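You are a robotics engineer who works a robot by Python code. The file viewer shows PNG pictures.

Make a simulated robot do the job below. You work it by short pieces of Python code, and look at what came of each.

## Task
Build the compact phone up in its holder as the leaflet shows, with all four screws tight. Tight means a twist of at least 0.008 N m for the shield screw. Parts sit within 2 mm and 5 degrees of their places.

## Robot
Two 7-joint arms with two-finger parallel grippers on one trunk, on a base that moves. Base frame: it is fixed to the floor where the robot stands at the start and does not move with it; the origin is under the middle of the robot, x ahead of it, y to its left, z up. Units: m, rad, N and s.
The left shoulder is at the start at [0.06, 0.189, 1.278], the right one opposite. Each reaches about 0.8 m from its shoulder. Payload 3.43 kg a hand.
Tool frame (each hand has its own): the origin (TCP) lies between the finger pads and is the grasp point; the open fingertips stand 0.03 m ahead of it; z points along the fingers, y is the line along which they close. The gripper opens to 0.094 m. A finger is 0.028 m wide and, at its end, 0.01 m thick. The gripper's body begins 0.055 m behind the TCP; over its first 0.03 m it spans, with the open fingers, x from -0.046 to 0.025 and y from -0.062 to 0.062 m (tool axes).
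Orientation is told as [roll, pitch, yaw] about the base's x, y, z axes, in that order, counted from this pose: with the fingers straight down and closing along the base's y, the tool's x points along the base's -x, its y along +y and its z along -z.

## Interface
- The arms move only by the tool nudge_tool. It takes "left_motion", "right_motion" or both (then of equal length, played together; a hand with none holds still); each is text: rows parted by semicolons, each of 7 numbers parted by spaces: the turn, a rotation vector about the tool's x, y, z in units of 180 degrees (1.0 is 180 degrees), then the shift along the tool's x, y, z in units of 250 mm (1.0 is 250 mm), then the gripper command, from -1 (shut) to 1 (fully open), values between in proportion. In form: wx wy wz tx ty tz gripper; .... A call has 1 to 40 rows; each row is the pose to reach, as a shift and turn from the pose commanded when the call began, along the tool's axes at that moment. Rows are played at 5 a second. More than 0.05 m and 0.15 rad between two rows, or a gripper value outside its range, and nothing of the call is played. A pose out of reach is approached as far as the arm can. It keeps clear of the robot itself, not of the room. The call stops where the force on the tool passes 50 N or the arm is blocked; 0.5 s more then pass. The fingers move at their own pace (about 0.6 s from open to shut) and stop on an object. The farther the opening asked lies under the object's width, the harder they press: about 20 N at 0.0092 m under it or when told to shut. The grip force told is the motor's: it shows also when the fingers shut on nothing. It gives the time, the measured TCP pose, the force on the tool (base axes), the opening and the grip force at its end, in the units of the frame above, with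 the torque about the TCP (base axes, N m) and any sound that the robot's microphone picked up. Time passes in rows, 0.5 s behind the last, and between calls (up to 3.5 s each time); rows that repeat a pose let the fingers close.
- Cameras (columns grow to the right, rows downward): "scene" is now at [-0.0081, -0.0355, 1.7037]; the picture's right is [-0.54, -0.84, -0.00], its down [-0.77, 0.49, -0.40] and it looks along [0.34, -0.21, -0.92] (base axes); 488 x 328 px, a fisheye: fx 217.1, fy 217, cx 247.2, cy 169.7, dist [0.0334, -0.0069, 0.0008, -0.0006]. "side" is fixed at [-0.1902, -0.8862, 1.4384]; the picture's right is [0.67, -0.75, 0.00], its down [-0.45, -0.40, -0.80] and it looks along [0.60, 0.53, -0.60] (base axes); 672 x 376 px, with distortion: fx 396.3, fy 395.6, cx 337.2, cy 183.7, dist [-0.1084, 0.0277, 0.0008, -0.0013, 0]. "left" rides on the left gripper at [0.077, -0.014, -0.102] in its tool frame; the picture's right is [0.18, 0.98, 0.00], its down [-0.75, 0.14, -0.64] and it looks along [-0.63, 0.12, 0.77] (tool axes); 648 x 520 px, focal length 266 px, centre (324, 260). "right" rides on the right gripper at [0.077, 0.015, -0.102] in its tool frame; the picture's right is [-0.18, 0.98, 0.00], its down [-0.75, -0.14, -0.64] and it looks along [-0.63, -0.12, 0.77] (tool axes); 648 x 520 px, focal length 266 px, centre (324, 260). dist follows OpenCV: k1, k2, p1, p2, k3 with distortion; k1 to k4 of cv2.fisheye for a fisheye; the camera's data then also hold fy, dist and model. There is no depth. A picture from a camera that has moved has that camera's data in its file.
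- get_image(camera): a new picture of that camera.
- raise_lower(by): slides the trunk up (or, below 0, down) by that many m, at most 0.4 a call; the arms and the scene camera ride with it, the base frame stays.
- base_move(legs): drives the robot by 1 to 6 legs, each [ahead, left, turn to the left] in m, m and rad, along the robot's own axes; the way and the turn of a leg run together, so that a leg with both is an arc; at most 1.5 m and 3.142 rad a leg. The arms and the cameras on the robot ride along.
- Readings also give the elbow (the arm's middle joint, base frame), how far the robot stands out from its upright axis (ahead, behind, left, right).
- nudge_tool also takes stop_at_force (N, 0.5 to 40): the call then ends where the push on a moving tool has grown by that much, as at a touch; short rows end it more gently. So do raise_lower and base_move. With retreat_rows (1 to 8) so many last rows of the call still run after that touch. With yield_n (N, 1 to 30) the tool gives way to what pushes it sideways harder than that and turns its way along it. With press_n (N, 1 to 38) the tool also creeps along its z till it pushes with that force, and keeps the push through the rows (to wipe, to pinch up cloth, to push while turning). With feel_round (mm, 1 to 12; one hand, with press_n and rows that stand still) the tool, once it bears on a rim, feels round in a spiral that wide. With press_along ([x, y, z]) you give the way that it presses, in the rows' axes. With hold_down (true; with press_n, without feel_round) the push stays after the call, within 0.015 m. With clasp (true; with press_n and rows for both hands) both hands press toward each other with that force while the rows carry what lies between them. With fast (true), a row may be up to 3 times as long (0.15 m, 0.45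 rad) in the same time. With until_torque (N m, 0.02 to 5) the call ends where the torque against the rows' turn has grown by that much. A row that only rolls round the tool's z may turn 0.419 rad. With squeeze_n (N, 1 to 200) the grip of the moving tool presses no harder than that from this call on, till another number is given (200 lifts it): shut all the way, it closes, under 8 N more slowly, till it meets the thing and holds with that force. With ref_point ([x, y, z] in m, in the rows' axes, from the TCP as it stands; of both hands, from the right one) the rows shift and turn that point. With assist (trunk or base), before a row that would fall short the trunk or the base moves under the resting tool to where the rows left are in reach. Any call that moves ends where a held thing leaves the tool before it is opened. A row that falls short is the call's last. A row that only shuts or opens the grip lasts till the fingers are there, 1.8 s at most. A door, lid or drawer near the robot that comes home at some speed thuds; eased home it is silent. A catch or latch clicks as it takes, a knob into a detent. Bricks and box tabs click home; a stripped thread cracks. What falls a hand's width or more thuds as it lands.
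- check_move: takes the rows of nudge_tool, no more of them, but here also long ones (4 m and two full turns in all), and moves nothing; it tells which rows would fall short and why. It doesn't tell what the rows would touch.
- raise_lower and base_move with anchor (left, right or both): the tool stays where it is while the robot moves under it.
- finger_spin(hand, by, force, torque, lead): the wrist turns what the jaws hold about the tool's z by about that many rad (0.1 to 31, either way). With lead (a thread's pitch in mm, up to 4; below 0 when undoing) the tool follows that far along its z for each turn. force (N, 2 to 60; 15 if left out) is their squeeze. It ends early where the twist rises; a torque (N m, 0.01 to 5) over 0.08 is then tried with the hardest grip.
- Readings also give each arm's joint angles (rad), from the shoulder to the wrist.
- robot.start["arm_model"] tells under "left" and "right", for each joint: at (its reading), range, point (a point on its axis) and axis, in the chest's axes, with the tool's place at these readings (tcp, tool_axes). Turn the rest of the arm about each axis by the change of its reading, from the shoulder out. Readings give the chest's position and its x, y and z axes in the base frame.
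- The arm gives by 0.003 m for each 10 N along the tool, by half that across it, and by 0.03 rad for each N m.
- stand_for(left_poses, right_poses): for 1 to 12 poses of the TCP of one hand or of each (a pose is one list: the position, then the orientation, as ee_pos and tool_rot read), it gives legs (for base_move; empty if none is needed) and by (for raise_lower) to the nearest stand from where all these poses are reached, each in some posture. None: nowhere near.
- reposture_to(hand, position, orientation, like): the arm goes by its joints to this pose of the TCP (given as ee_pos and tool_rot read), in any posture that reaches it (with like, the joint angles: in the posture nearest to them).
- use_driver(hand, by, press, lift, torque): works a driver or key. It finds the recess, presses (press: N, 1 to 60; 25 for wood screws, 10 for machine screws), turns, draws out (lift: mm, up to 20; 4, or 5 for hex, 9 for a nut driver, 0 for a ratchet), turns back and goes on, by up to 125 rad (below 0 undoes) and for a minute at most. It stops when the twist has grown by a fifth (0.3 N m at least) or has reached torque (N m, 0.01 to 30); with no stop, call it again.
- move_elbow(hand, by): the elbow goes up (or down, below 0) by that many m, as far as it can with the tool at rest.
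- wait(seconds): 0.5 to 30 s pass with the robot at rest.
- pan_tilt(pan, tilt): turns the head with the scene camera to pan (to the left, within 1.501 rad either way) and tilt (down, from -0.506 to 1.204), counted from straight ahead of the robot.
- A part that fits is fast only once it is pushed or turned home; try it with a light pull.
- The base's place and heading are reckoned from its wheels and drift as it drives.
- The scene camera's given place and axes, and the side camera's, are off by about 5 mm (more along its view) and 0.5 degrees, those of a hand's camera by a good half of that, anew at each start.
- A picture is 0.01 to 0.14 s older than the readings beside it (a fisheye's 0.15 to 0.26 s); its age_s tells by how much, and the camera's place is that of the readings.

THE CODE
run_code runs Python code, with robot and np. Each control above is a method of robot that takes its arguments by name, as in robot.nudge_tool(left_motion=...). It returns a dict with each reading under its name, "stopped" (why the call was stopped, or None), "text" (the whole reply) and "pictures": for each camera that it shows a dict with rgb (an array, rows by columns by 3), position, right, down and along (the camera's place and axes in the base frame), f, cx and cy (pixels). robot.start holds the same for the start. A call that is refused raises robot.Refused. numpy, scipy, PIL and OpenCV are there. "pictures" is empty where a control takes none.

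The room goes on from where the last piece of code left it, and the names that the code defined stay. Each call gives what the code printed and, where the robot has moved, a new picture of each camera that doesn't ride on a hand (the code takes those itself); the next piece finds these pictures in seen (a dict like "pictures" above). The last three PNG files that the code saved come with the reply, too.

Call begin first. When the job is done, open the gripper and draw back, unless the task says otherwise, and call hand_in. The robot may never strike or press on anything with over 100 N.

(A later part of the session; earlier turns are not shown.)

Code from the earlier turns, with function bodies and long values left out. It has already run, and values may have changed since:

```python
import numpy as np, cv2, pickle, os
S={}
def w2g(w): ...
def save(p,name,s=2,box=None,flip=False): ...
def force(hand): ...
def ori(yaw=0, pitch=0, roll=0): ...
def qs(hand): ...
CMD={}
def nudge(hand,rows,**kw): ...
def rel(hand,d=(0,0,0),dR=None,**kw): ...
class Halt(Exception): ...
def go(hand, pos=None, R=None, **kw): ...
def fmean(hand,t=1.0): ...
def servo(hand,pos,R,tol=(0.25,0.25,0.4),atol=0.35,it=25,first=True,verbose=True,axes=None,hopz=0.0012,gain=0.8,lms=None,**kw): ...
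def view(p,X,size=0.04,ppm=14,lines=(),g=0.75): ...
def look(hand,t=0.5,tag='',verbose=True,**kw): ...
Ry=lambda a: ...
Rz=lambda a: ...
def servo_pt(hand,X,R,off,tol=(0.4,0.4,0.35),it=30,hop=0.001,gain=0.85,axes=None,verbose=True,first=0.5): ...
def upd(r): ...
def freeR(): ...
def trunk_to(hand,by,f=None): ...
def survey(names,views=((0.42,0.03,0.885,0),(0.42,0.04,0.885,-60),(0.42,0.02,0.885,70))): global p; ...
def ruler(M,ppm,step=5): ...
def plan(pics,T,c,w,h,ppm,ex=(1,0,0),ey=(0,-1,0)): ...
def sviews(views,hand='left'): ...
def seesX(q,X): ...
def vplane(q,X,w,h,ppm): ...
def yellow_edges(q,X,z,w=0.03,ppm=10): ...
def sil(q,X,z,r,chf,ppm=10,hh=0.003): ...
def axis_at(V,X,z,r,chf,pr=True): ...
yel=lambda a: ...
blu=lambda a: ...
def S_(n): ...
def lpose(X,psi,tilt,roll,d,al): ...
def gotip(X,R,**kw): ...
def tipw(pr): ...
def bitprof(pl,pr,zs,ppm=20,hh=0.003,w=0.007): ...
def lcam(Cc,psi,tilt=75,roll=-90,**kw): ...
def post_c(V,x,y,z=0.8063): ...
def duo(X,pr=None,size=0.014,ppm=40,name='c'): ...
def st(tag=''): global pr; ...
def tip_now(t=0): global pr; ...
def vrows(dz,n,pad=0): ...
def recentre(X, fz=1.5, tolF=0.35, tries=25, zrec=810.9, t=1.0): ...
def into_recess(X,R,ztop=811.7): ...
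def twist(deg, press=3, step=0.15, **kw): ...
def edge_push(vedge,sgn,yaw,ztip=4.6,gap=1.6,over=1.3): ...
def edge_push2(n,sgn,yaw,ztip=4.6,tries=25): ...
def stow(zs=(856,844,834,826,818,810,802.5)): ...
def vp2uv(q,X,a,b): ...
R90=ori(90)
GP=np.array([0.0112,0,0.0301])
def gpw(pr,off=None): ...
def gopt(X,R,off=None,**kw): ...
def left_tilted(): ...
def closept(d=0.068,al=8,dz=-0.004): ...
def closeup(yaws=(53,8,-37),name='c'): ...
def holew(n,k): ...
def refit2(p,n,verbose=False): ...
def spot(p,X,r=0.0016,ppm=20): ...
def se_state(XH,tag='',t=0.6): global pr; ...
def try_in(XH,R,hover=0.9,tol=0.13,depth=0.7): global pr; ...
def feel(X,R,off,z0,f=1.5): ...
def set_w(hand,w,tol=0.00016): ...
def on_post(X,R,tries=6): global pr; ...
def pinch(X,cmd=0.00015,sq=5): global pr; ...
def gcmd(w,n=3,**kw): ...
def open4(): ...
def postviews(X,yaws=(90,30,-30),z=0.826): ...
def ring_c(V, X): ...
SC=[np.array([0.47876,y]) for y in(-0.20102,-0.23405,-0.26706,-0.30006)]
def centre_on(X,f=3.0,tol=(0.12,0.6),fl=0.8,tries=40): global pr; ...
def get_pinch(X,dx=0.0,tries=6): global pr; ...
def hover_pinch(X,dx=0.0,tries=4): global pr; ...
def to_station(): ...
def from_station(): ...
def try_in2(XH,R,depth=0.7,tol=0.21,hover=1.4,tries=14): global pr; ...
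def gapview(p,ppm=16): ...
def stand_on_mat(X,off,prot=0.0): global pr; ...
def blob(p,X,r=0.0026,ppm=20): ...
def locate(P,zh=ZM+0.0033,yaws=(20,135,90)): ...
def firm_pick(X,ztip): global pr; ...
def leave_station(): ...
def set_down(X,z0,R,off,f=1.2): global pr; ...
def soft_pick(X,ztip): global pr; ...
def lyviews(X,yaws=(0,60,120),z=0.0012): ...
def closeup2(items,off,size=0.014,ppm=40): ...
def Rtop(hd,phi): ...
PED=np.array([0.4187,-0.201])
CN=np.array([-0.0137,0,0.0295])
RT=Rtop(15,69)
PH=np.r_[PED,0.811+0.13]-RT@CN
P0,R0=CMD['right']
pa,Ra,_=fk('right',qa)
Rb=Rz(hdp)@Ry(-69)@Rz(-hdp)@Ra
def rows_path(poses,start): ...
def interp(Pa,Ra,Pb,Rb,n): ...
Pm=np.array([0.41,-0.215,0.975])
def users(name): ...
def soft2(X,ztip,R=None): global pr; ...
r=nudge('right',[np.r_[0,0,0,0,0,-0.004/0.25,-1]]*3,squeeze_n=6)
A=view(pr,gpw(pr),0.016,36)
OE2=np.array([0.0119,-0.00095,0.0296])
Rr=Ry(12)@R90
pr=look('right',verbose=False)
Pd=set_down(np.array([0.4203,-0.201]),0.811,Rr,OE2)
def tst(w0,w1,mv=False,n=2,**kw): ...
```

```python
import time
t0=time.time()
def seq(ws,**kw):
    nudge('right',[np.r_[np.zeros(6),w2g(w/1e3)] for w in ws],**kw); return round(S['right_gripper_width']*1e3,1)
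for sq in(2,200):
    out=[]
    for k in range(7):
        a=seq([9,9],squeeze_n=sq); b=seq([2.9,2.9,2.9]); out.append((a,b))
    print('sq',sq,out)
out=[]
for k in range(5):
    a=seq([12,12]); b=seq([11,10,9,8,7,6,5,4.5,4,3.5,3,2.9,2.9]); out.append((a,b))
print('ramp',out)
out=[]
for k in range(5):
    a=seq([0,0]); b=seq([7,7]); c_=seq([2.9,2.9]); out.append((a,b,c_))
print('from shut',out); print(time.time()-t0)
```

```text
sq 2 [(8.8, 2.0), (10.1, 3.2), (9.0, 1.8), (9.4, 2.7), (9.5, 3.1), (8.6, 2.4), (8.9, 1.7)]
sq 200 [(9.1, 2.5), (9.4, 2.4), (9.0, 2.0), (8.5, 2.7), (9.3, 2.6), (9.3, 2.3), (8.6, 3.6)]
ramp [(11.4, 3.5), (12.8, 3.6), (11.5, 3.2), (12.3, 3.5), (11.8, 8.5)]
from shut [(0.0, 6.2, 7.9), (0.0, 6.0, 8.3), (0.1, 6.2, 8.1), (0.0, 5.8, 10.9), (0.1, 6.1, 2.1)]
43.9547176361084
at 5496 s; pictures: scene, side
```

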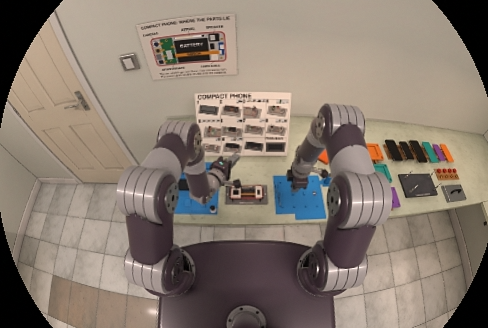

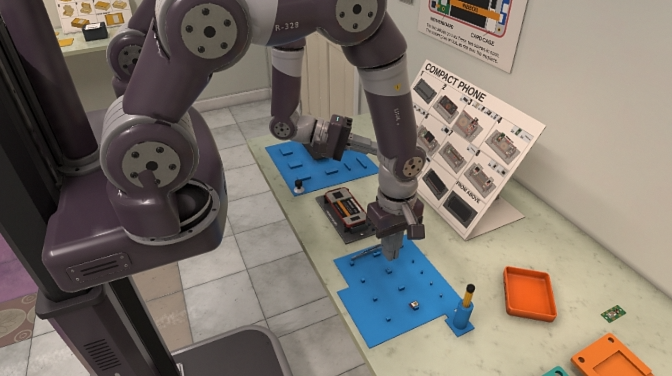

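```python
t0=time.time()
for wo,wc in((9,2.9),(8,2.6),(12,2.9)):
    out=[]
    for k in range(6):
        a=seq([0,0]); b=seq([wo,wo]); c_=seq([wc,wc,wc]); out.append((b,c_))
    print(wo,wc,out)
print(time.time()-t0)
```

```text
9 2.9 [(9.9, 2.2), (10.0, 2.1), (10.2, 2.3), (10.0, 1.9), (9.9, 2.1), (10.0, 1.8)]
8 2.6 [(8.0, 2.5), (8.0, 1.6), (8.0, 2.5), (8.1, 2.5), (8.0, 2.8), (8.0, 2.4)]
12 2.9 [(12.1, 2.2), (11.9, 2.0), (11.9, 2.0), (12.1, 2.0), (12.0, 2.0), (11.9, 2.1)]
36.25962591171265
at 5541 s; pictures: scene, side
```

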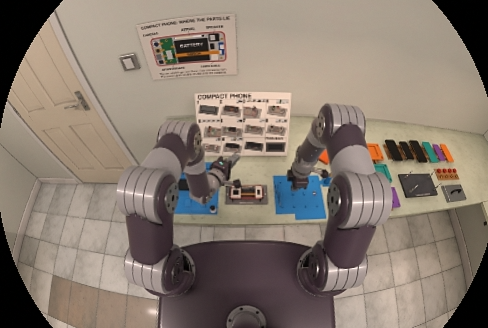

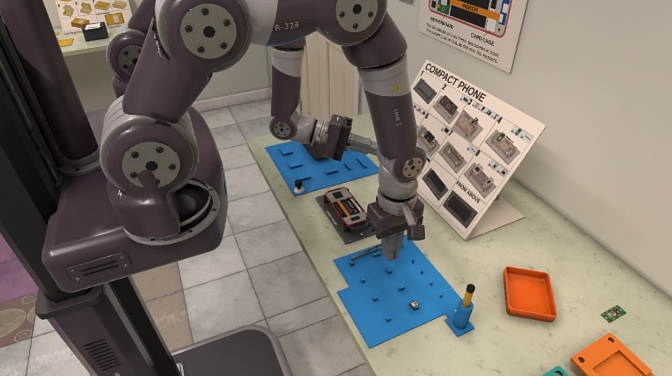

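```python
def wmean(n=3):
    v=[]
    for k in range(n): upd(robot.wait(seconds=0.5)); v.append(S['right_gripper_width']*1e3)
    return round(float(np.mean(v)),2)
def prep_grid(tg=2.85,tol=0.09,tries=40):
    log=[]
    for k in range(tries):
        seq([tg+10,tg+10],squeeze_n=200); w=seq([tg]*3); log.append(w)
        if abs(w-tg)<tol+0.12:
            w=wmean(); log.append(('m',w))
            if abs(w-tg)<=tol: seq([tg+10]*2); print('  grid ok',log); return w
        seq([w+6.2]*2); w2=seq([w+0.6]*3)
    print(log); raise Halt('no grid')
t0=time.time(); print(prep_grid())
print([(seq([12.85]*2),seq([2.85]*3)) for k in range(6)]); print(time.time()-t0)
```

```text
grid ok [2.3, 3.1, 1.9, 2.0, 3.6, 2.6, 1.9, 2.2, 3.7, 2.1, 3.7, 3.2, 2.1, 2.9, ('m', 2.9)]
2.9
[(12.9, 1.9), (13.0, 2.0), (13.1, 1.8), (13.2, 2.0), (13.3, 2.2), (13.1, 2.2)]
47.34196591377258
at 5605 s; pictures: scene, side
```

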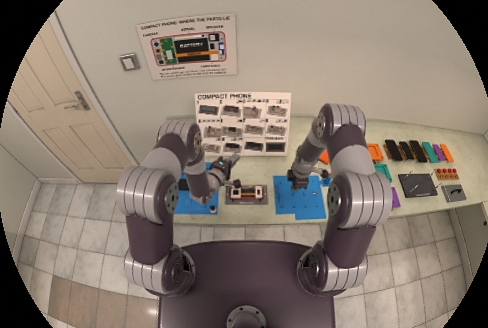

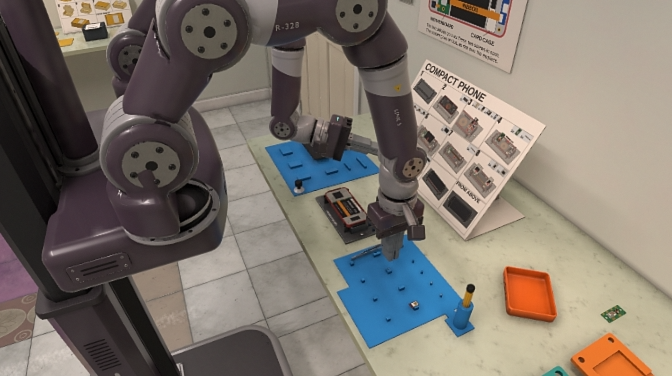

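```python
t0=time.time()
for wc in(3.0,3.2,3.4,3.6,3.8,4.0,4.2):
    print(wc,[(seq([14]*2),seq([wc]*3)) for k in range(4)])
print(time.time()-t0)
```

```text
3.0 [(14.3, 2.3), (14.3, 3.1), (14.0, 3.4), (13.7, 3.4)]
3.2 [(14.3, 2.4), (13.5, 3.0), (14.3, 4.0), (14.2, 2.2)]
3.4 [(14.5, 2.4), (13.6, 3.1), (14.2, 4.7), (14.0, 2.5)]
3.6 [(14.7, 2.8), (13.9, 3.7), (13.6, 3.4), (13.7, 3.1)]
3.8 [(14.3, 4.4), (14.3, 3.0), (13.9, 3.7), (14.2, 3.8)]
4.0 [(13.8, 3.4), (13.7, 3.1), (14.2, 4.3), (13.9, 4.4)]
4.2 [(14.4, 4.2), (14.4, 5.0), (13.9, 3.1), (14.5, 4.9)]
41.05491518974304
at 5656 s; pictures: scene, side
```

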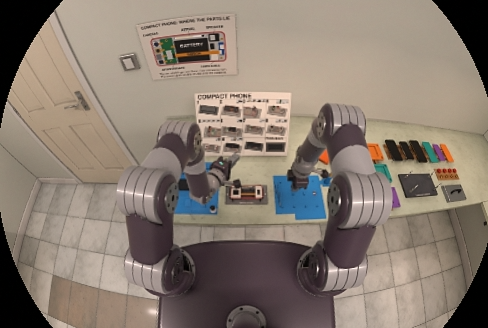

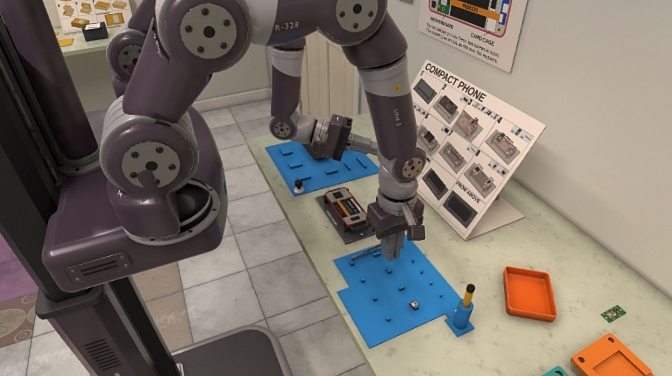

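```python
t0=time.time()
for wo,wc in((8,2.8),(8,3.0),(8,3.3),(10,3.2),(10,3.6),(12,3.3),(6,2.0),(6,2.6)):
    out=[]
    for k in range(4):
        a=seq([0]); b=seq([wo]); c_=seq([wc,wc,wc]); out.append((b,c_))
    print(wo,wc,out)
print(time.time()-t0)
```

```text
8 2.8 [(7.8, 1.9), (7.9, 2.2), (8.2, 2.3), (7.8, 2.3)]
8 3.0 [(8.1, 3.8), (7.8, 4.0), (8.0, 4.1), (8.1, 2.4)]
8 3.3 [(8.3, 4.0), (8.0, 2.8), (7.9, 4.1), (7.9, 4.4)]
10 3.2 [(10.0, 4.2), (10.1, 4.3), (10.0, 4.0), (9.9, 3.8)]
10 3.6 [(9.7, 4.1), (10.0, 3.9), (9.8, 3.9), (10.2, 3.9)]
12 3.3 [(12.4, 4.0), (11.9, 3.7), (12.0, 4.1), (11.9, 3.9)]
6 2.0 [(5.8, 2.5), (5.9, 2.6), (5.9, 2.1), (6.0, 2.4)]
6 2.6 [(5.8, 2.6), (6.0, 2.2), (6.0, 2.0), (5.9, 2.7)]
64.7115216255188
at 5738 s; pictures: scene, side
```

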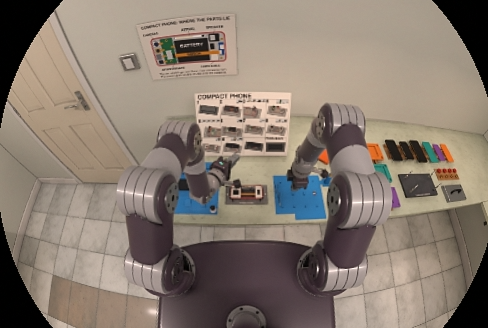

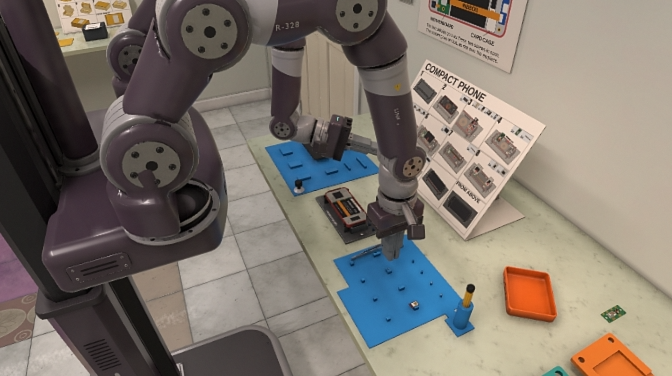

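```python
t0=time.time(); print(SC)
seq([12,12]); Xp=np.array(SC[1][:2])
gopt(np.r_[Xp,0.83],R90,step=0.012,quiet=True); pr=servo('right',np.r_[Xp,0.814]-R90@GP,R90,tol=(0.4,0.6,0.6),atol=0.25)
pr=servo_pt('right',np.r_[Xp,0.808],R90,GP,tol=(0.3,0.6,0.6),it=20,hop=0.0008)
for wc in(1.9,2.1,2.4,2.8):
    out=[]
    for k in range(6):
        b=seq([9],squeeze_n=200); c_=seq([wc,wc,wc]); out.append((b,c_,S['right_gripper_force']))
    print(wc,out,np.round(force('right'),1))
    seq([9]); pr=servo_pt('right',np.r_[Xp,0.808],R90,GP,tol=(0.3,0.6,0.6),it=20,hop=0.0008,verbose=False)
gopt(np.r_[Xp,0.83],R90,step=0.004,quiet=True)
print(time.time()-t0)
```

```text
[array([ 0.4788, -0.201 ]), array([ 0.4788, -0.2341]), array([ 0.4788, -0.2671]), array([ 0.4788, -0.3001])]
  servo right it 4 ok err mm [-0.4   0.38  0.15] deg [-0.17  0.14  0.16] sd [0.03 0.03 0.04] id 3713 F [-1.5 -0.3  0.1]
  servo_pt it 9 ok err [-0.23  0.53 -0.49] F [-0.4  0.1  0.2]
1.9 [(9.6, 5.0, 6.2), (9.6, 4.7, 7.2), (9.6, 4.6, 7.1), (9.4, 4.8, 7.6), (9.6, 4.7, 7.3), (9.6, 5.0, 7.6)] [ 0.6  1.  -0.7]
2.1 [(9.5, 4.8, 5.9), (9.3, 4.8, 5.8), (9.4, 4.7, 6.0), (9.4, 4.8, 6.2), (9.4, 4.6, 5.5), (9.3, 4.7, 6.0)] [0.5 0.6 0.6]
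2.4 [(9.7, 4.8, 3.5), (9.5, 4.8, 3.5), (9.4, 4.8, 3.3), (9.5, 5.0, 3.5), (9.7, 4.8, 3.6), (9.6, 4.9, 3.2)] [ 0.7  1.2 -0.4]
2.8 [(9.4, 4.8, 3.9), (9.3, 4.6, 3.4), (9.3, 4.7, 3.6), (9.6, 4.3, 3.7), (9.4, 5.1, 3.4), (9.6, 4.7, 4.1)] [-2.5 -0.6 -0.7]
89.05262637138367
at 5802 s; pictures: scene, side
```

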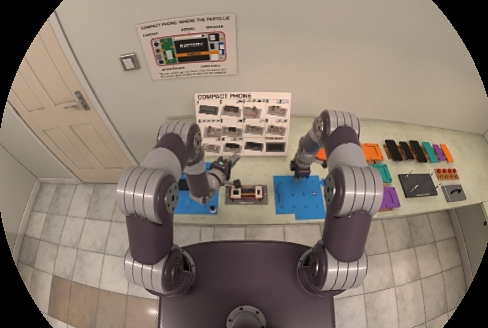

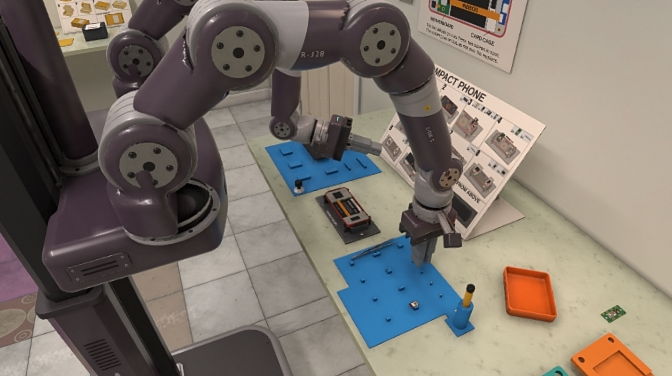

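```python
t0=time.time()
for k in range(4):
    a=seq([0]); b=seq([10]); pr=look('right',0,verbose=False)
    gopt(np.r_[Xp,0.813],R90,step=0.005,quiet=True)
    pr=servo_pt('right',np.r_[Xp,0.808],R90,GP,tol=(0.5,0.8,0.8),it=10,hop=0.0008,verbose=False); b2=S['right_gripper_width']
    c,Rc=CMD['right']; r=nudge('right',[np.r_[0,0,0,Rc.T@[0,0,dz]/0.25,w2g(0.0028)] for dz in(0.0004,0.0005,0.0006,0.0006)])
    print(a,b,b2,S['right_gripper_width'],S['right_gripper_force'],'aim',round(4.75-S['right_gripper_force']/2.17,2))
    seq([10]); pr=look('right',0,verbose=False); gopt(np.r_[Xp,0.82],R90,step=0.005,quiet=True)
print(time.time()-t0)
V2=postviews(np.array([0.419,-0.201]),yaws=(90,0,-30))
```

```text
0.2 10.2 0.0102 0.0049 5.5 aim 2.22
0.0 9.7 0.0097 0.0049 5.2 aim 2.35
0.0 9.9 0.0099 0.0049 5.3 aim 2.31
0.1 10.0 0.01 0.0049 6.1 aim 1.94
48.75846600532532
[array([-0.019, -0.058,  0.144]), array([-0.058,  0.017,  0.151]), array([-0.041,  0.045,  0.148])]
at 5837 s; pictures: scene, side, c.png
```

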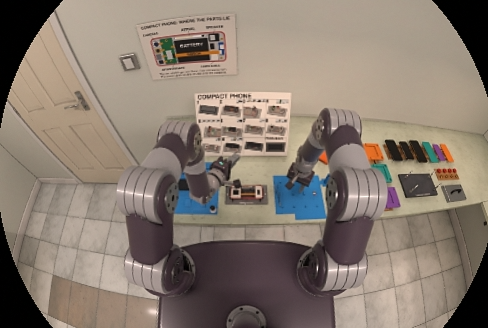

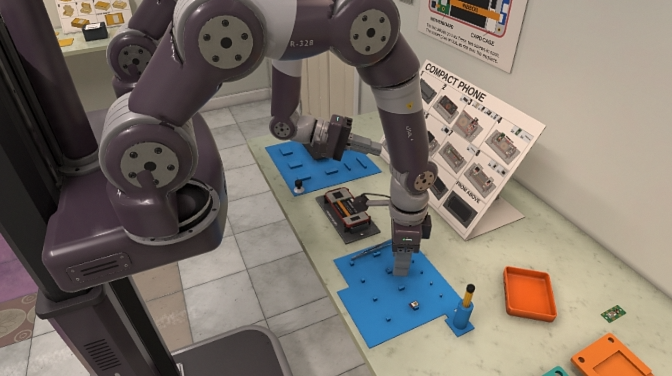

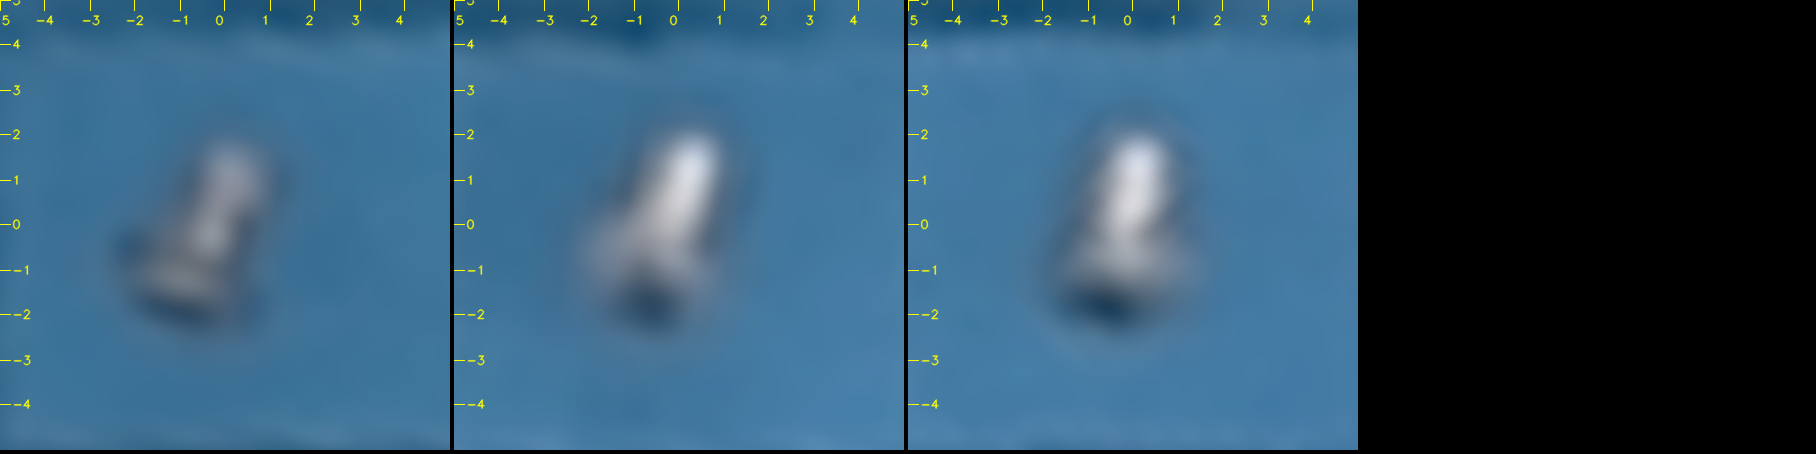

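```python
def gentle(X,ztip,R,off=None,dzs=(0,0,0,0.0005,0.0015,0.003,0.005),tol=(0.15,0.35,0.15),zs=0.0055):
    global pr
    off=GP if off is None else off
    gopt(np.r_[X[:2],ztip+0.014],R,off=off,grip=w2g(0.02),quiet=True); seq([0],squeeze_n=200); w=seq([10]); pr=look('right',0,verbose=False)
    if abs(w-10)>0.5: raise Halt('opening %s'%w)
    pr=servo('right',np.r_[X[:2],ztip+zs]-R@off,R,tol=(0.5,0.5,0.6),atol=0.25,verbose=False,step=0.004)
    gopt(np.r_[X[:2],ztip+0.0012],R,off=off,step=0.001,quiet=True)
    ax=np.c_[R[:,1],R[:,0],[0,0,1]]
    pr=servo_pt('right',np.r_[X[:2],ztip],R,off,tol=tol,it=170,hop=0.0008,axes=ax)
    e=ax.T@(gpw(pr,off)-np.r_[X[:2],ztip])*1e3; w0=S['right_gripper_width']
    if (np.abs(e)>np.array(tol)+0.02).any() or abs(w0-0.010)>0.0005: raise Halt('not placed')
    A=view(pr,gpw(pr,off),0.016,36); c,Rc=CMD['right']
    r=nudge('right',[np.r_[0,0,0,Rc.T@[0,0,dz]/0.25,w2g(0.0028)] for dz in dzs]); pr=look('right',verbose=False)
    print('  w0',w0,'w',S['right_gripper_width'],'gf',S['right_gripper_force'],r['stopped'])
    save(np.hstack([A,view(pr,gpw(pr,off),0.016,36),view(pr,np.r_[X[:2],ztip],0.032,18)]),'b',1); return 0.0025<S['right_gripper_width']<0.0034 and S['right_gripper_force']>0.8
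print(gentle(np.array([0.41755,-0.20038]),0.8112,ori(-16),off=np.array([-0.0106,0,0.0301])))
```

```text
servo_pt it 4 ok err [-0.3   0.12  0.01] F [-0.6 -1.  -0.2]
  w0 0.0098 w 0.0027 gf 1.6 None
True
at 5847 s; pictures: scene, side, b.png
```

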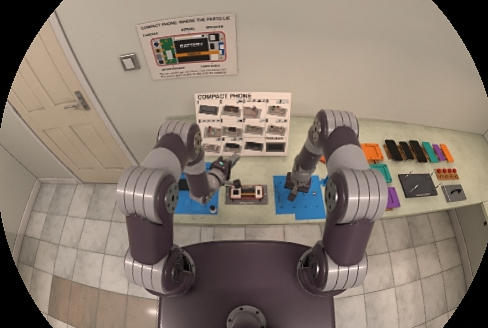

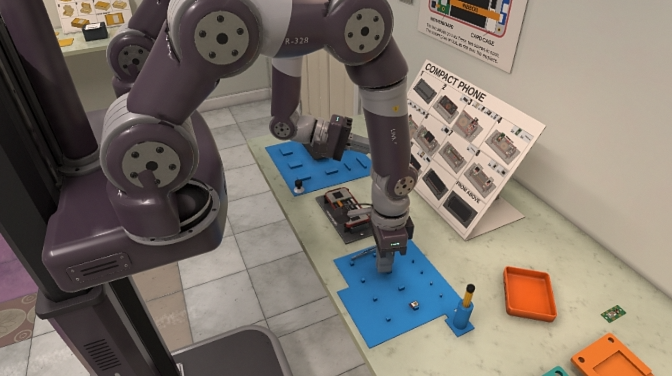

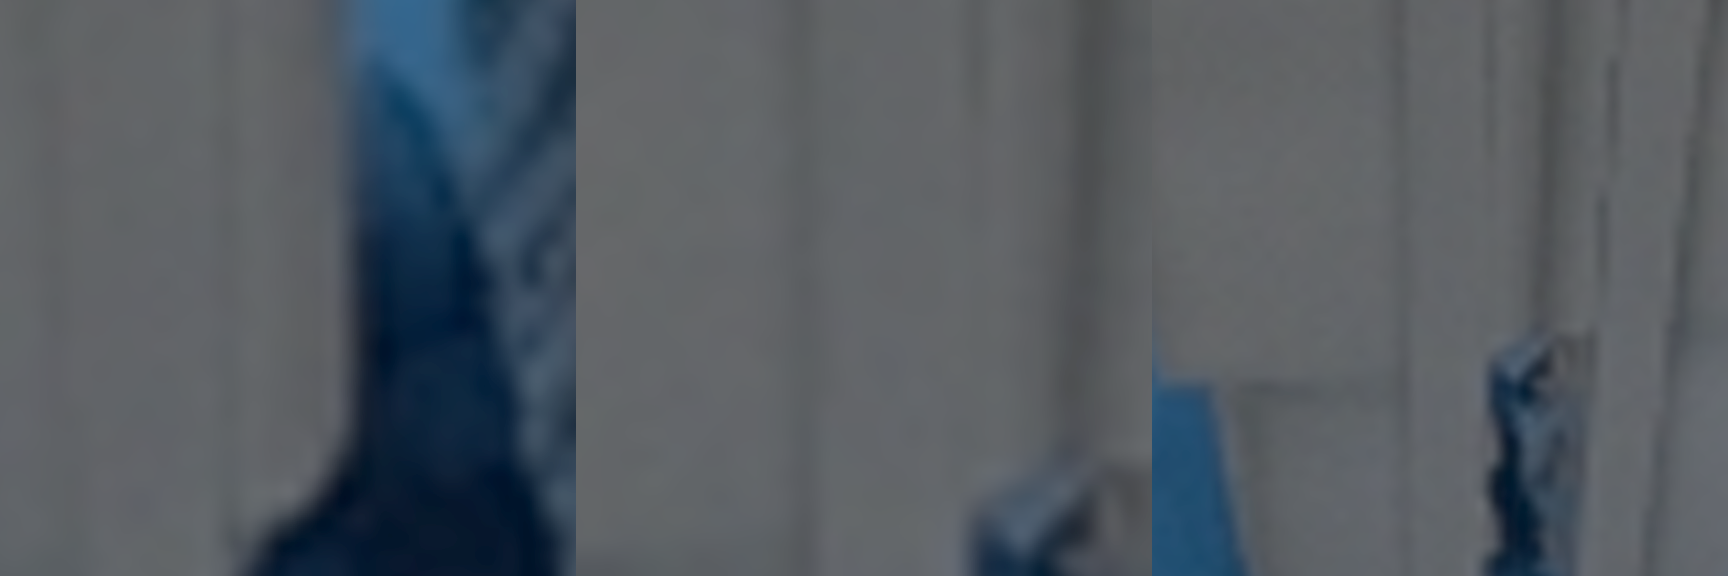

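```python
gopt((0.43,-0.22,0.85),ori(30),step=0.01,quiet=True)
to_station(); OFFH=np.array([-0.012,0,0.0301])
CU=closeup2([(53,0.03),(98,0.012),(143,0.003)],OFFH)
```

```text
0.0027 2.0
at 5869 s; pictures: scene, side, c.png
```

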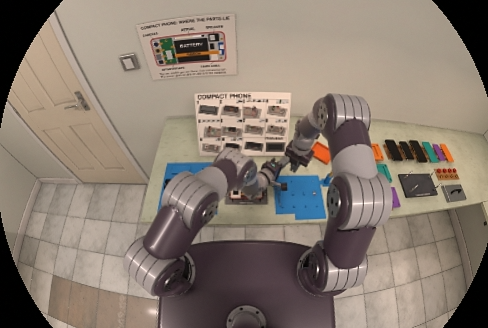

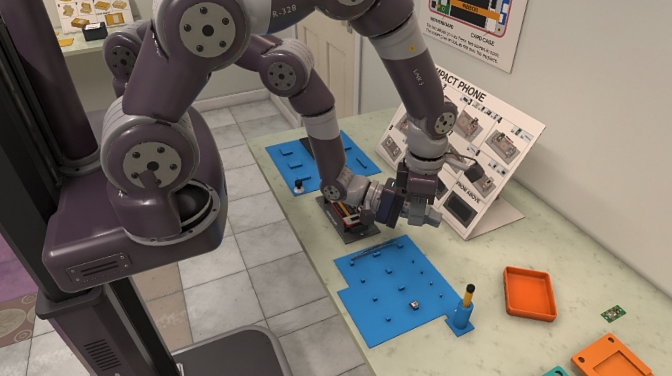

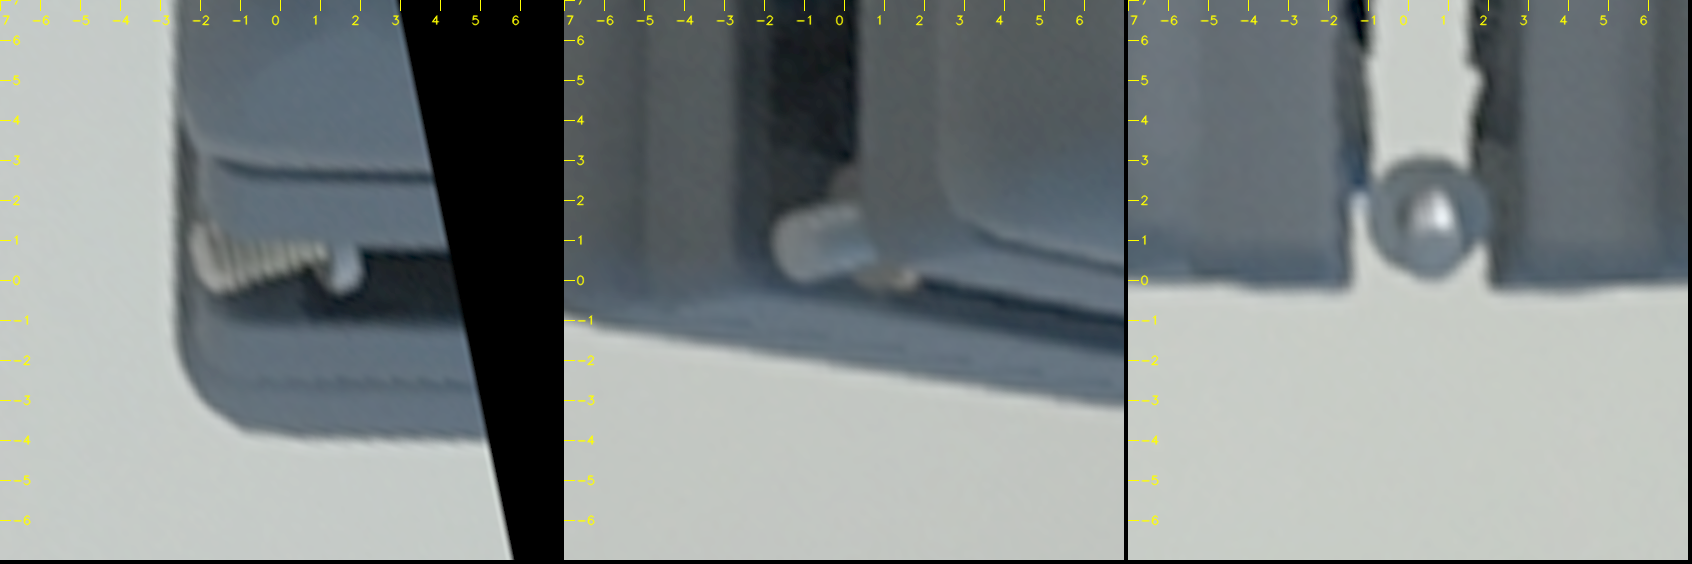

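```python
OE=np.array([-0.0138,0,0.0293])
def to_tilt():
    go('right',P0,ori(0),step=0.02,quiet=True); go('right',P0,ori(-75),quiet=True); go('right',P0,Ra,quiet=True); q=qs('right')
    hdp=-np.degrees(q[0]); Rb=Rz(hdp)@Ry(-69)@Rz(-hdp)@Ra
    go('right',Pm,Rb,astep=0.08,quiet=True); go('right',PH,RT,astep=0.08,quiet=True); print(qs('right')); return look('right',verbose=False)
def from_tilt():
    rel('right',[0,0,0.04],quiet=True,step=0.01); go('right',PH,RT,quiet=True)
    go('right',Pm,Rb,astep=0.08,quiet=True); go('right',P0,Ra,astep=0.08,quiet=True)
    go('right',P0,ori(-60),quiet=True); go('right',P0,ori(0),quiet=True); print(qs('right')); return look('right',verbose=False)
def rest_corner(X,R):
    global pr
    gopt(X+[0,0,0.06],R,off=CN,step=0.012,quiet=True); pr=look('right',verbose=False)
    gopt(X+[0,0,0.025],R,off=CN,step=0.006,quiet=True); pr=look('right',verbose=False); print(qs('right'))
    gopt(X+[0,0,0.008],R,off=CN,step=0.003,quiet=True,stop_at_force=2.5)
    pr=servo('right',X+[0,0,0.004]-R@CN,R,tol=(0.6,0.6,0.6),atol=0.4,hopz=0.0008)
    F0=fmean('right',1.0)
    for k in range(8):
        z=(gpw(pr,CN)[2]-0.811)*1e3; trunk_to('right',-(0.5 if z<1.8 else z-1.0)/1e3); F=fmean('right',0.8)-F0; pr=look('right',0,verbose=False)
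        print('  down',np.round((gpw(pr,CN)-X)*1e3,2),np.round(F,2),S['right_wrist_torque'],S['right_gripper_width'])
        if F[2]>0.9 or gpw(pr,CN)[2]<0.8117: break
leave_station(); pl=lcam((0.36,0.22,0.98),-15,tilt=75,step=0.03)
pr=to_tilt(); print(S['right_gripper_width'],S['right_gripper_force'])
X=np.r_[PED+[0.0005,0],0.811]; rest_corner(X,Rtop(15,69.5))
```

```text
localize: weak fix [0.44 0.16 0.35]
[ 0.414  0.258  1.353  1.768 -0.635 -1.389  2.988]
0.0027 1.8
[ 0.415  0.742  1.407  1.319 -0.635 -1.47   2.941]
  servo right it 0 ok err mm [-0.38 -0.22 -0.47] deg [ 0.06  0.13 -0.37] sd [0.03 0.04 0.03] id 3781 F [-0.6  0.2  0.3]
  down [0.28 0.02 1.04] [-0.    0.11 -0.25] [0.03, 0.0, 0.05] 0.0027
  down [-0.38  0.2   0.76] [ 0.09  0.24 -0.17] [-0.02, -0.01, -0.02] 0.0027
  down [-0.39  0.21  0.78] [-0.28  0.16 -0.05] [0.04, -0.01, -0.01] 0.0027
  down [-0.43  0.31  0.62] [ 0.13 -0.3   2.59] [-0.02, -0.07, -0.02] 0.0027
at 5908 s; pictures: scene, side
```

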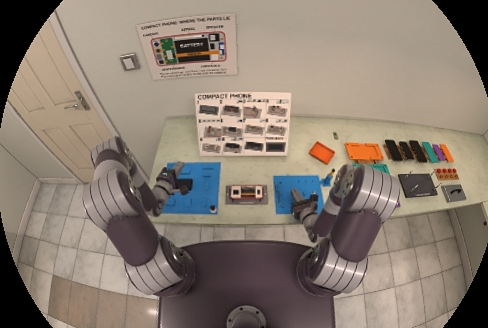

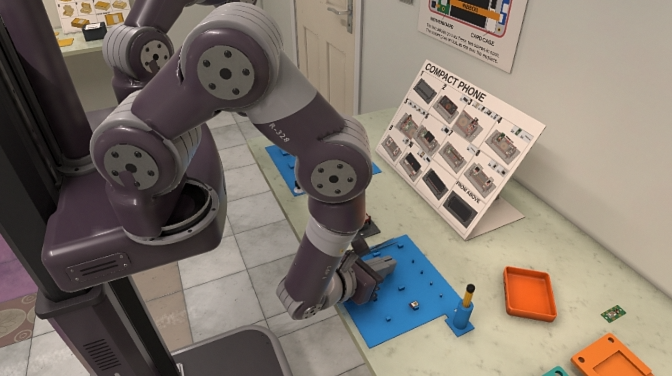

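```python
print('screw end',np.round((gpw(pr,OE)-X)*1e3,2))
r=nudge('right',[np.r_[np.zeros(6),w2g(0.009)]]); print(r['stopped'],S['right_gripper_width'],force('right'))
pr=look('right',verbose=False)
gcmd(0.02,1); pr=look('right',verbose=False); B=view(pr,X+[0,0,0.002],0.024,20)
trunk_to('right',0.012); gcmd(0.05,2); pr=look('right',verbose=False)
save(np.hstack([B,view(pr,X+[0,0,0.002],0.024,20)]),'b',1)
```

```text
screw end [-0.65  0.26  0.59]
None 0.0096 [-2.609  1.481  5.1  ]
at 5913 s; pictures: scene, side, b.png
```

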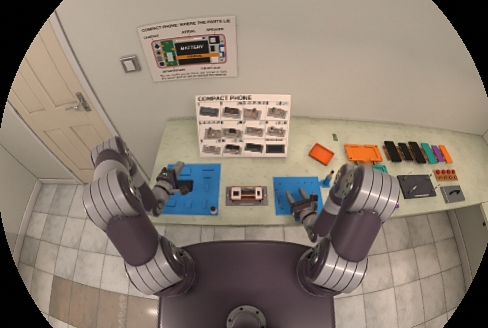

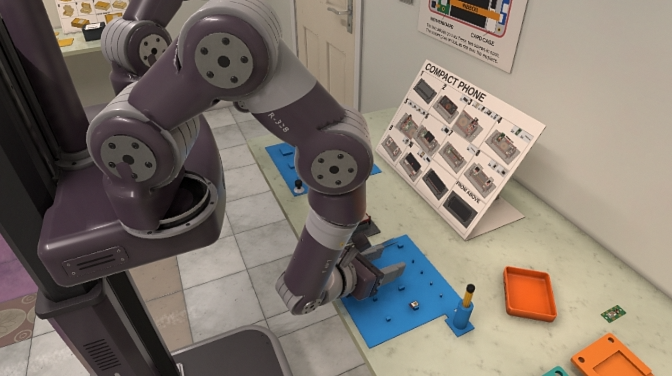

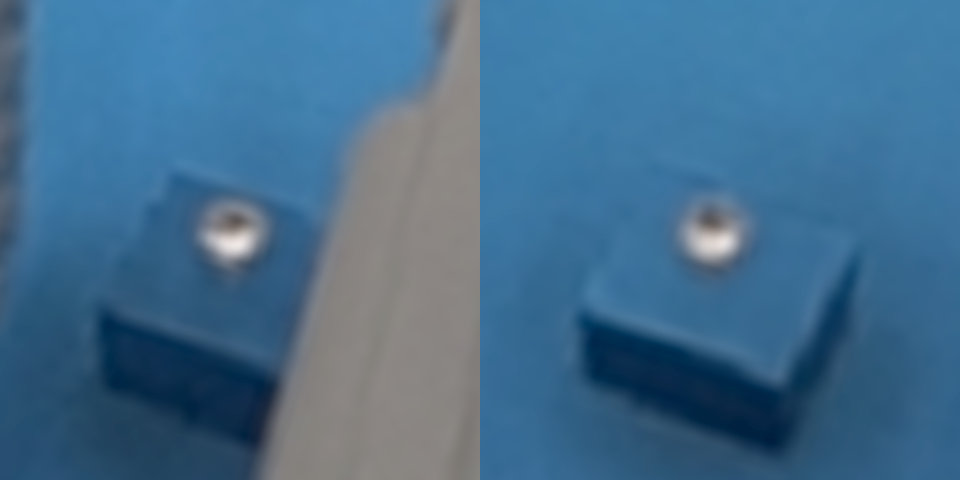

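```python
pr=from_tilt()
gopt((0.425,-0.205,0.88),ori(20),step=0.02,quiet=True); pr=look('right',verbose=False)
X2=locate(np.array([0.4186,-0.2007]),zh=0.811+0.0034)
GP2=np.array([0.0112,0.00015,0.0301])
```

```text
[ 0.093  0.494  0.482  1.728  0.007  0.436 -0.105]
   [ 418.44 -200.8   814.4 ] 3.16
   [ 419.05 -200.83  814.4 ] 3.19
   [ 418.66 -201.1   814.4 ] 3.17
  tri [ 418.82 -200.68  813.57] [array([0.2, 0.1]), array([ 0.2, -0.2]), array([-0.1,  0.1])]
at 5939 s; pictures: scene, side, c.png
```

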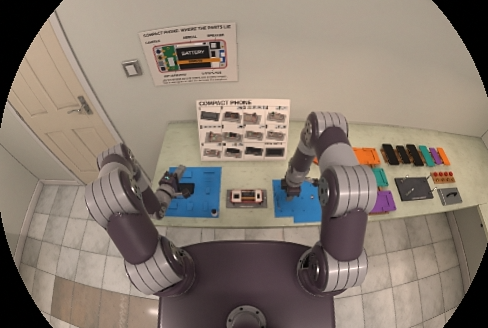

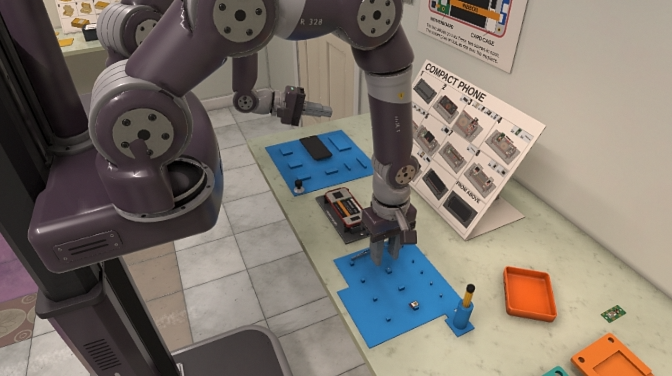

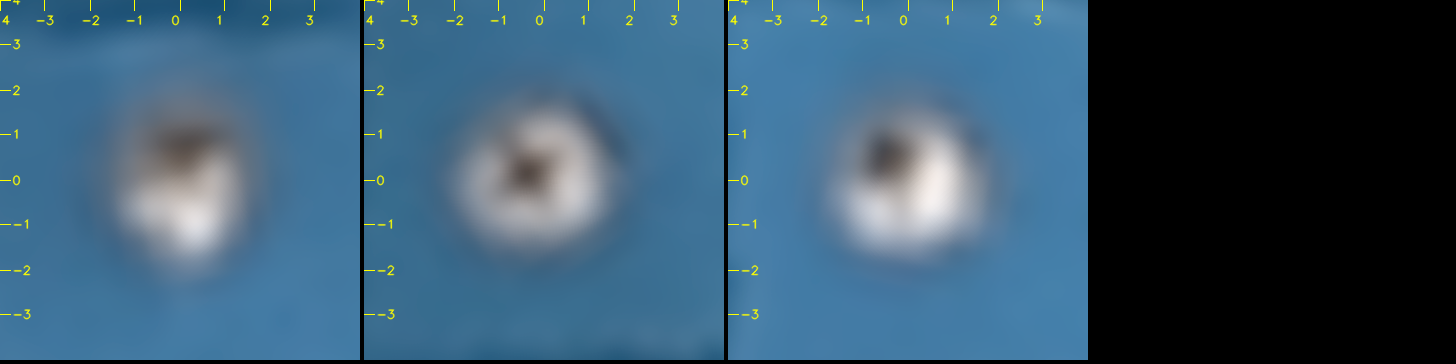

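```python
ok=gentle(X2,0.812,R90,off=GP2,dzs=(0.0003,0.0004,0.0005,0.0015,0.003,0.005),tol=(0.12,0.4,0.2)); print(ok)
if ok:
    to_station(); CU=closeup(); print(S['right_gripper_width'],S['right_gripper_force'])
```

```text
servo_pt it 30 ok err [-0.12  0.32  0.01] F [ 0.2  1.2 -0.1]
  w0 0.0101 w 0.003 gf 2.0 None
True
[array([0.1 , 0.09, 0.07]), array([0.1 , 0.11, 0.09]), array([0.13, 0.14, 0.07])] [0.09 0.09 0.09]
0.003 1.7
at 5989 s; pictures: scene, side, b.png, c.png
```

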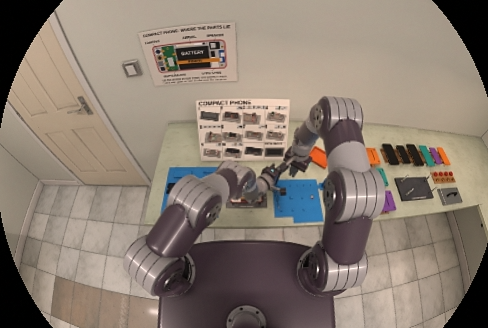

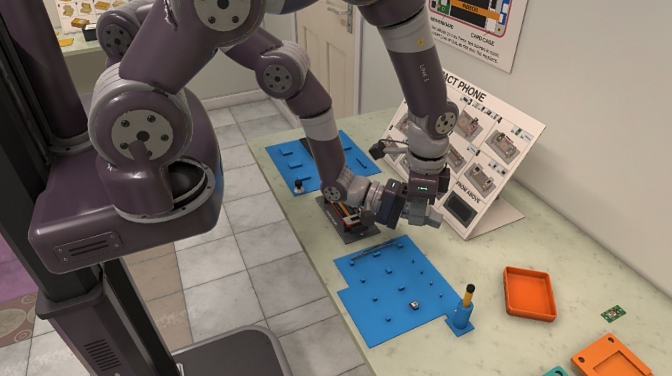

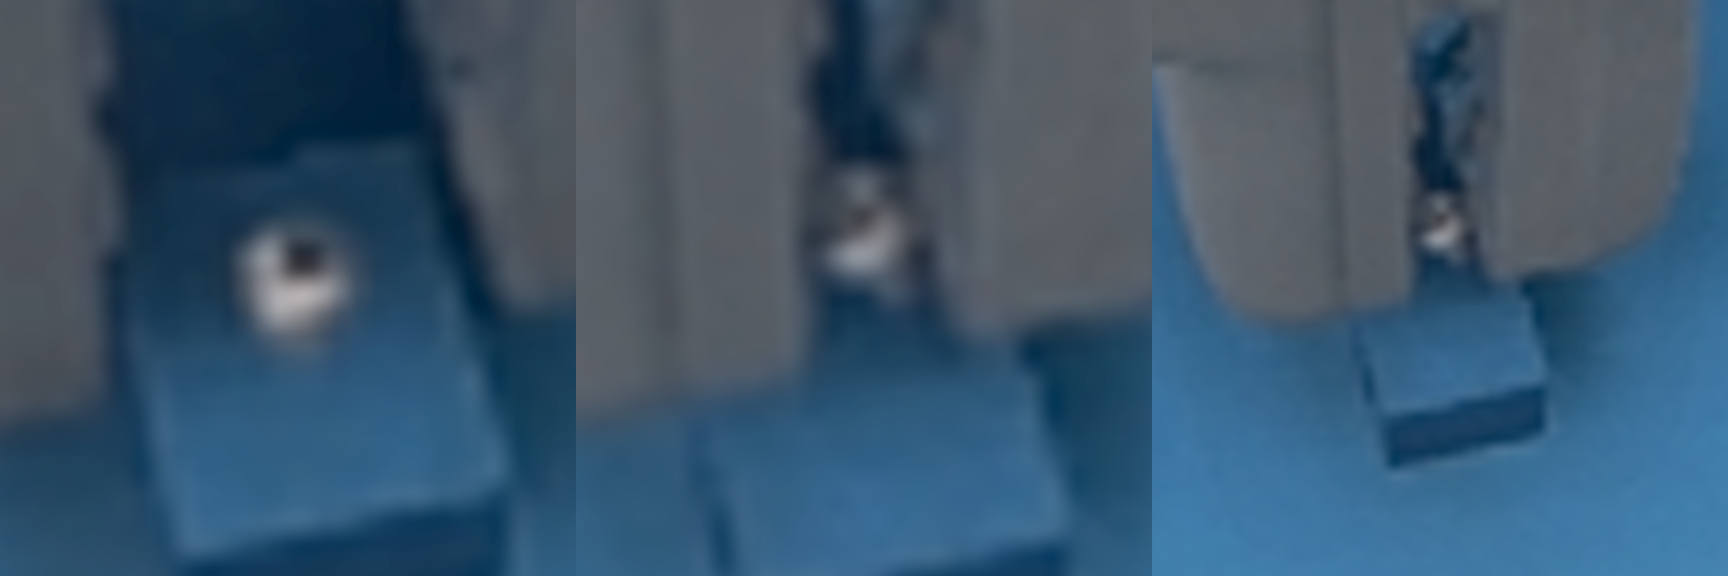

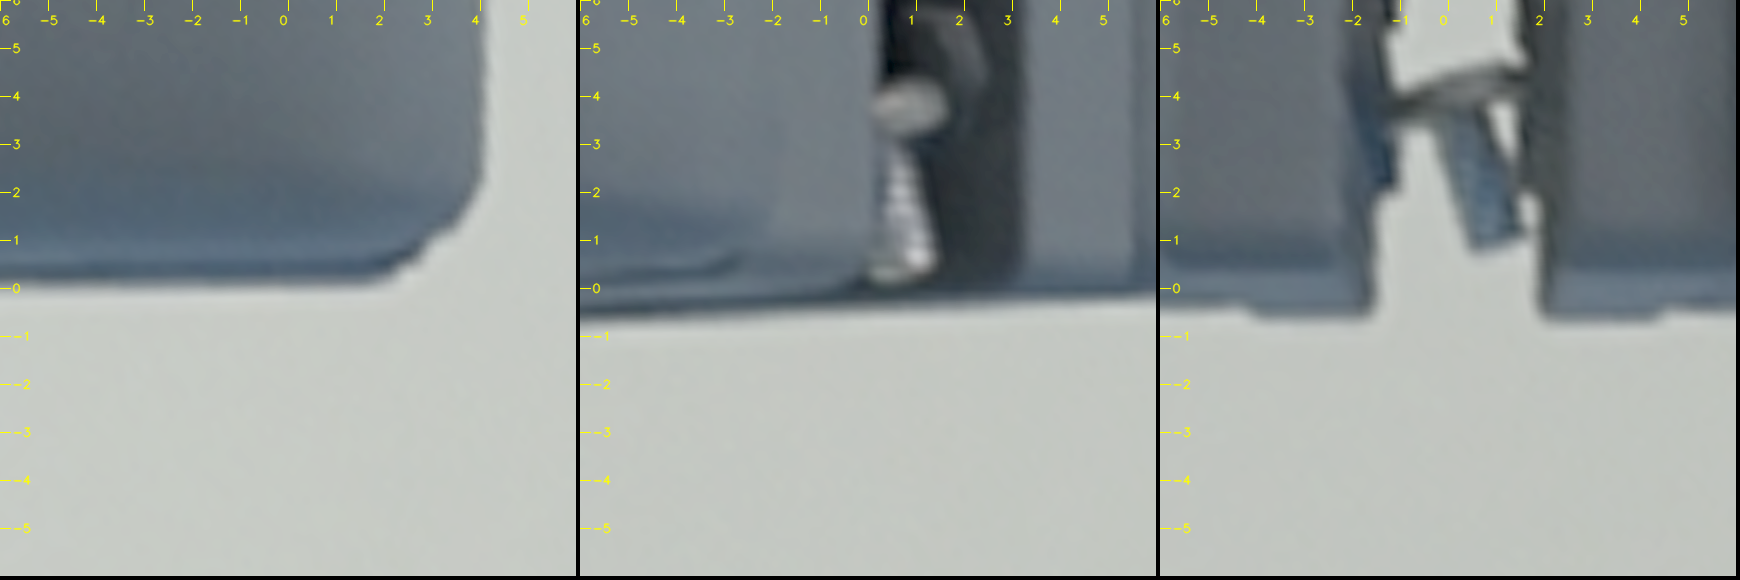

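```python
leave_station()
OE2=np.array([0.0114,-0.0008,0.0289]); Rr=Ry(14)@R90
gopt((0.42,-0.21,0.88),R90,step=0.02,quiet=True); pr=look('right',verbose=False); print(S['right_gripper_width'],S['right_gripper_force'])
Pd=set_down(np.array([0.4207,-0.201]),0.811,Rr,OE2); print(Pd)
```

```text
0.003 1.7
  servo_pt it 2 ok err [0.39 0.02 0.43] F [ 0.4 -0.  -0.9]
  down [0.65 0.35 1.61] [-0.5 -0.2  4.6] 0.003
[ 0.4213 -0.2006]
at 6009 s; pictures: scene, side, b.png
```

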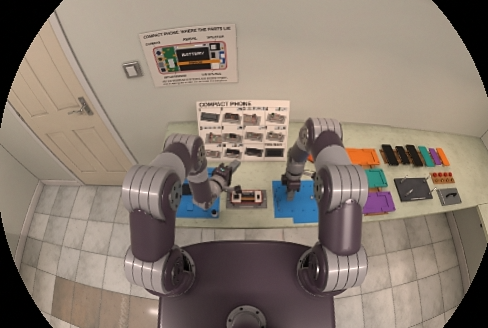

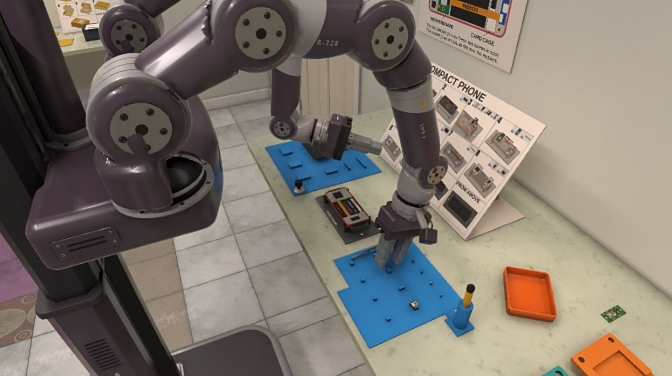

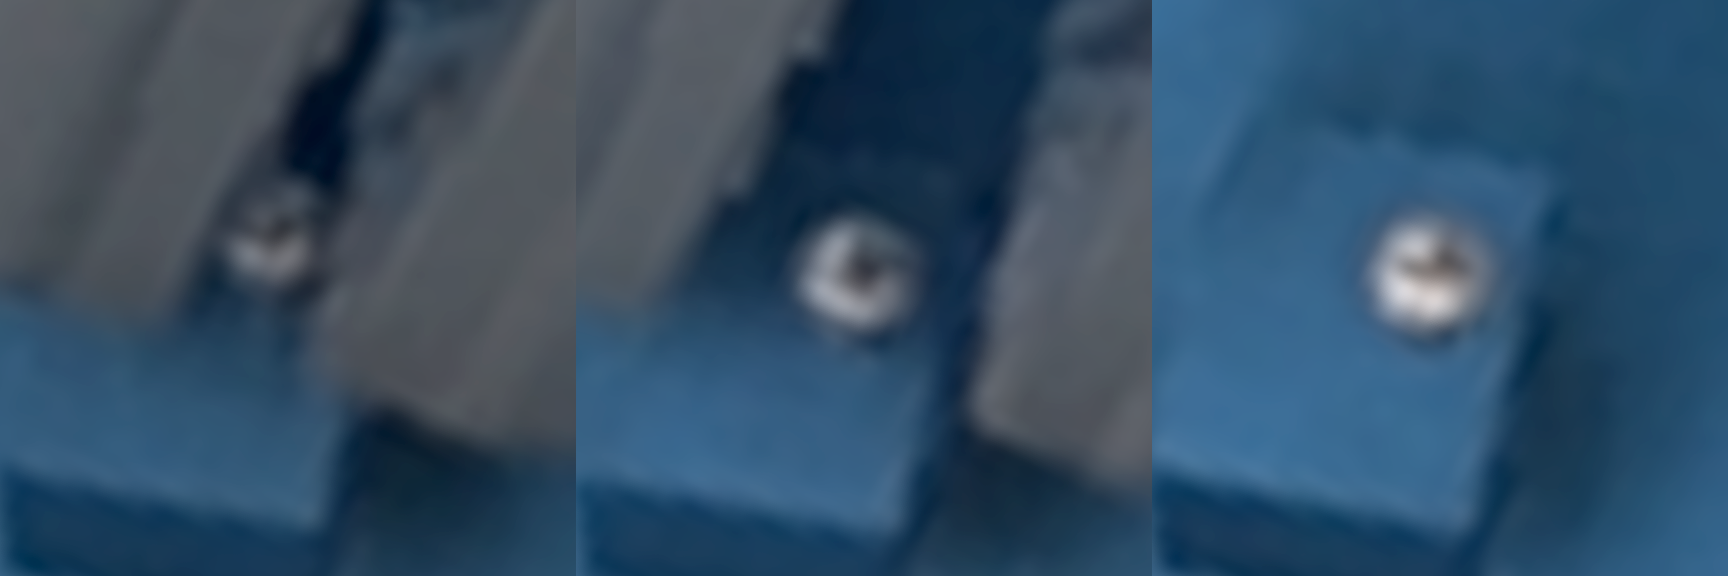

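```python
rel('right',[0,0,0.012],quiet=True); pr=look('right',0,verbose=False)
X2=locate(np.array([0.4212,-0.2006]),zh=0.811+0.0034)
OH=np.array([0.0112,0.00015,0.0286])
ok=gentle(X2,0.8144,Ry(14)@R90,off=OH,dzs=(0.0003,0.0004,0.0005,0.0015,0.003,0.005),tol=(0.12,0.4,0.2),zs=0.005); print(ok)
if ok:
    gopt((0.425,-0.21,0.85),R90,step=0.008,quiet=True); to_station(); CU=closeup(); print(S['right_gripper_width'],S['right_gripper_force'])
```

```text
[ 421.03 -200.85  814.4 ] 3.38
   [ 421.31 -201.04  814.4 ] 3.21
   [ 421.   -201.27  814.4 ] 3.18
  tri [ 421.18 -200.89  813.81] [array([-0.1, -0.2]), array([ 0.1, -0.1]), array([-0.1,  0.3])]
  servo_pt it 2 ok err [0.02 0.24 0.05] F [-0.5  0.3 -0.1]
  w0 0.0102 w 0.003 gf 2.0 None
True
[array([0.1 , 0.1 , 0.06]), array([0.11, 0.11, 0.1 ]), array([0.12, 0.14, 0.07])] [0.1  0.09 0.09]
0.0028 2.2
at 6050 s; pictures: scene, side, b.png, c.png
```

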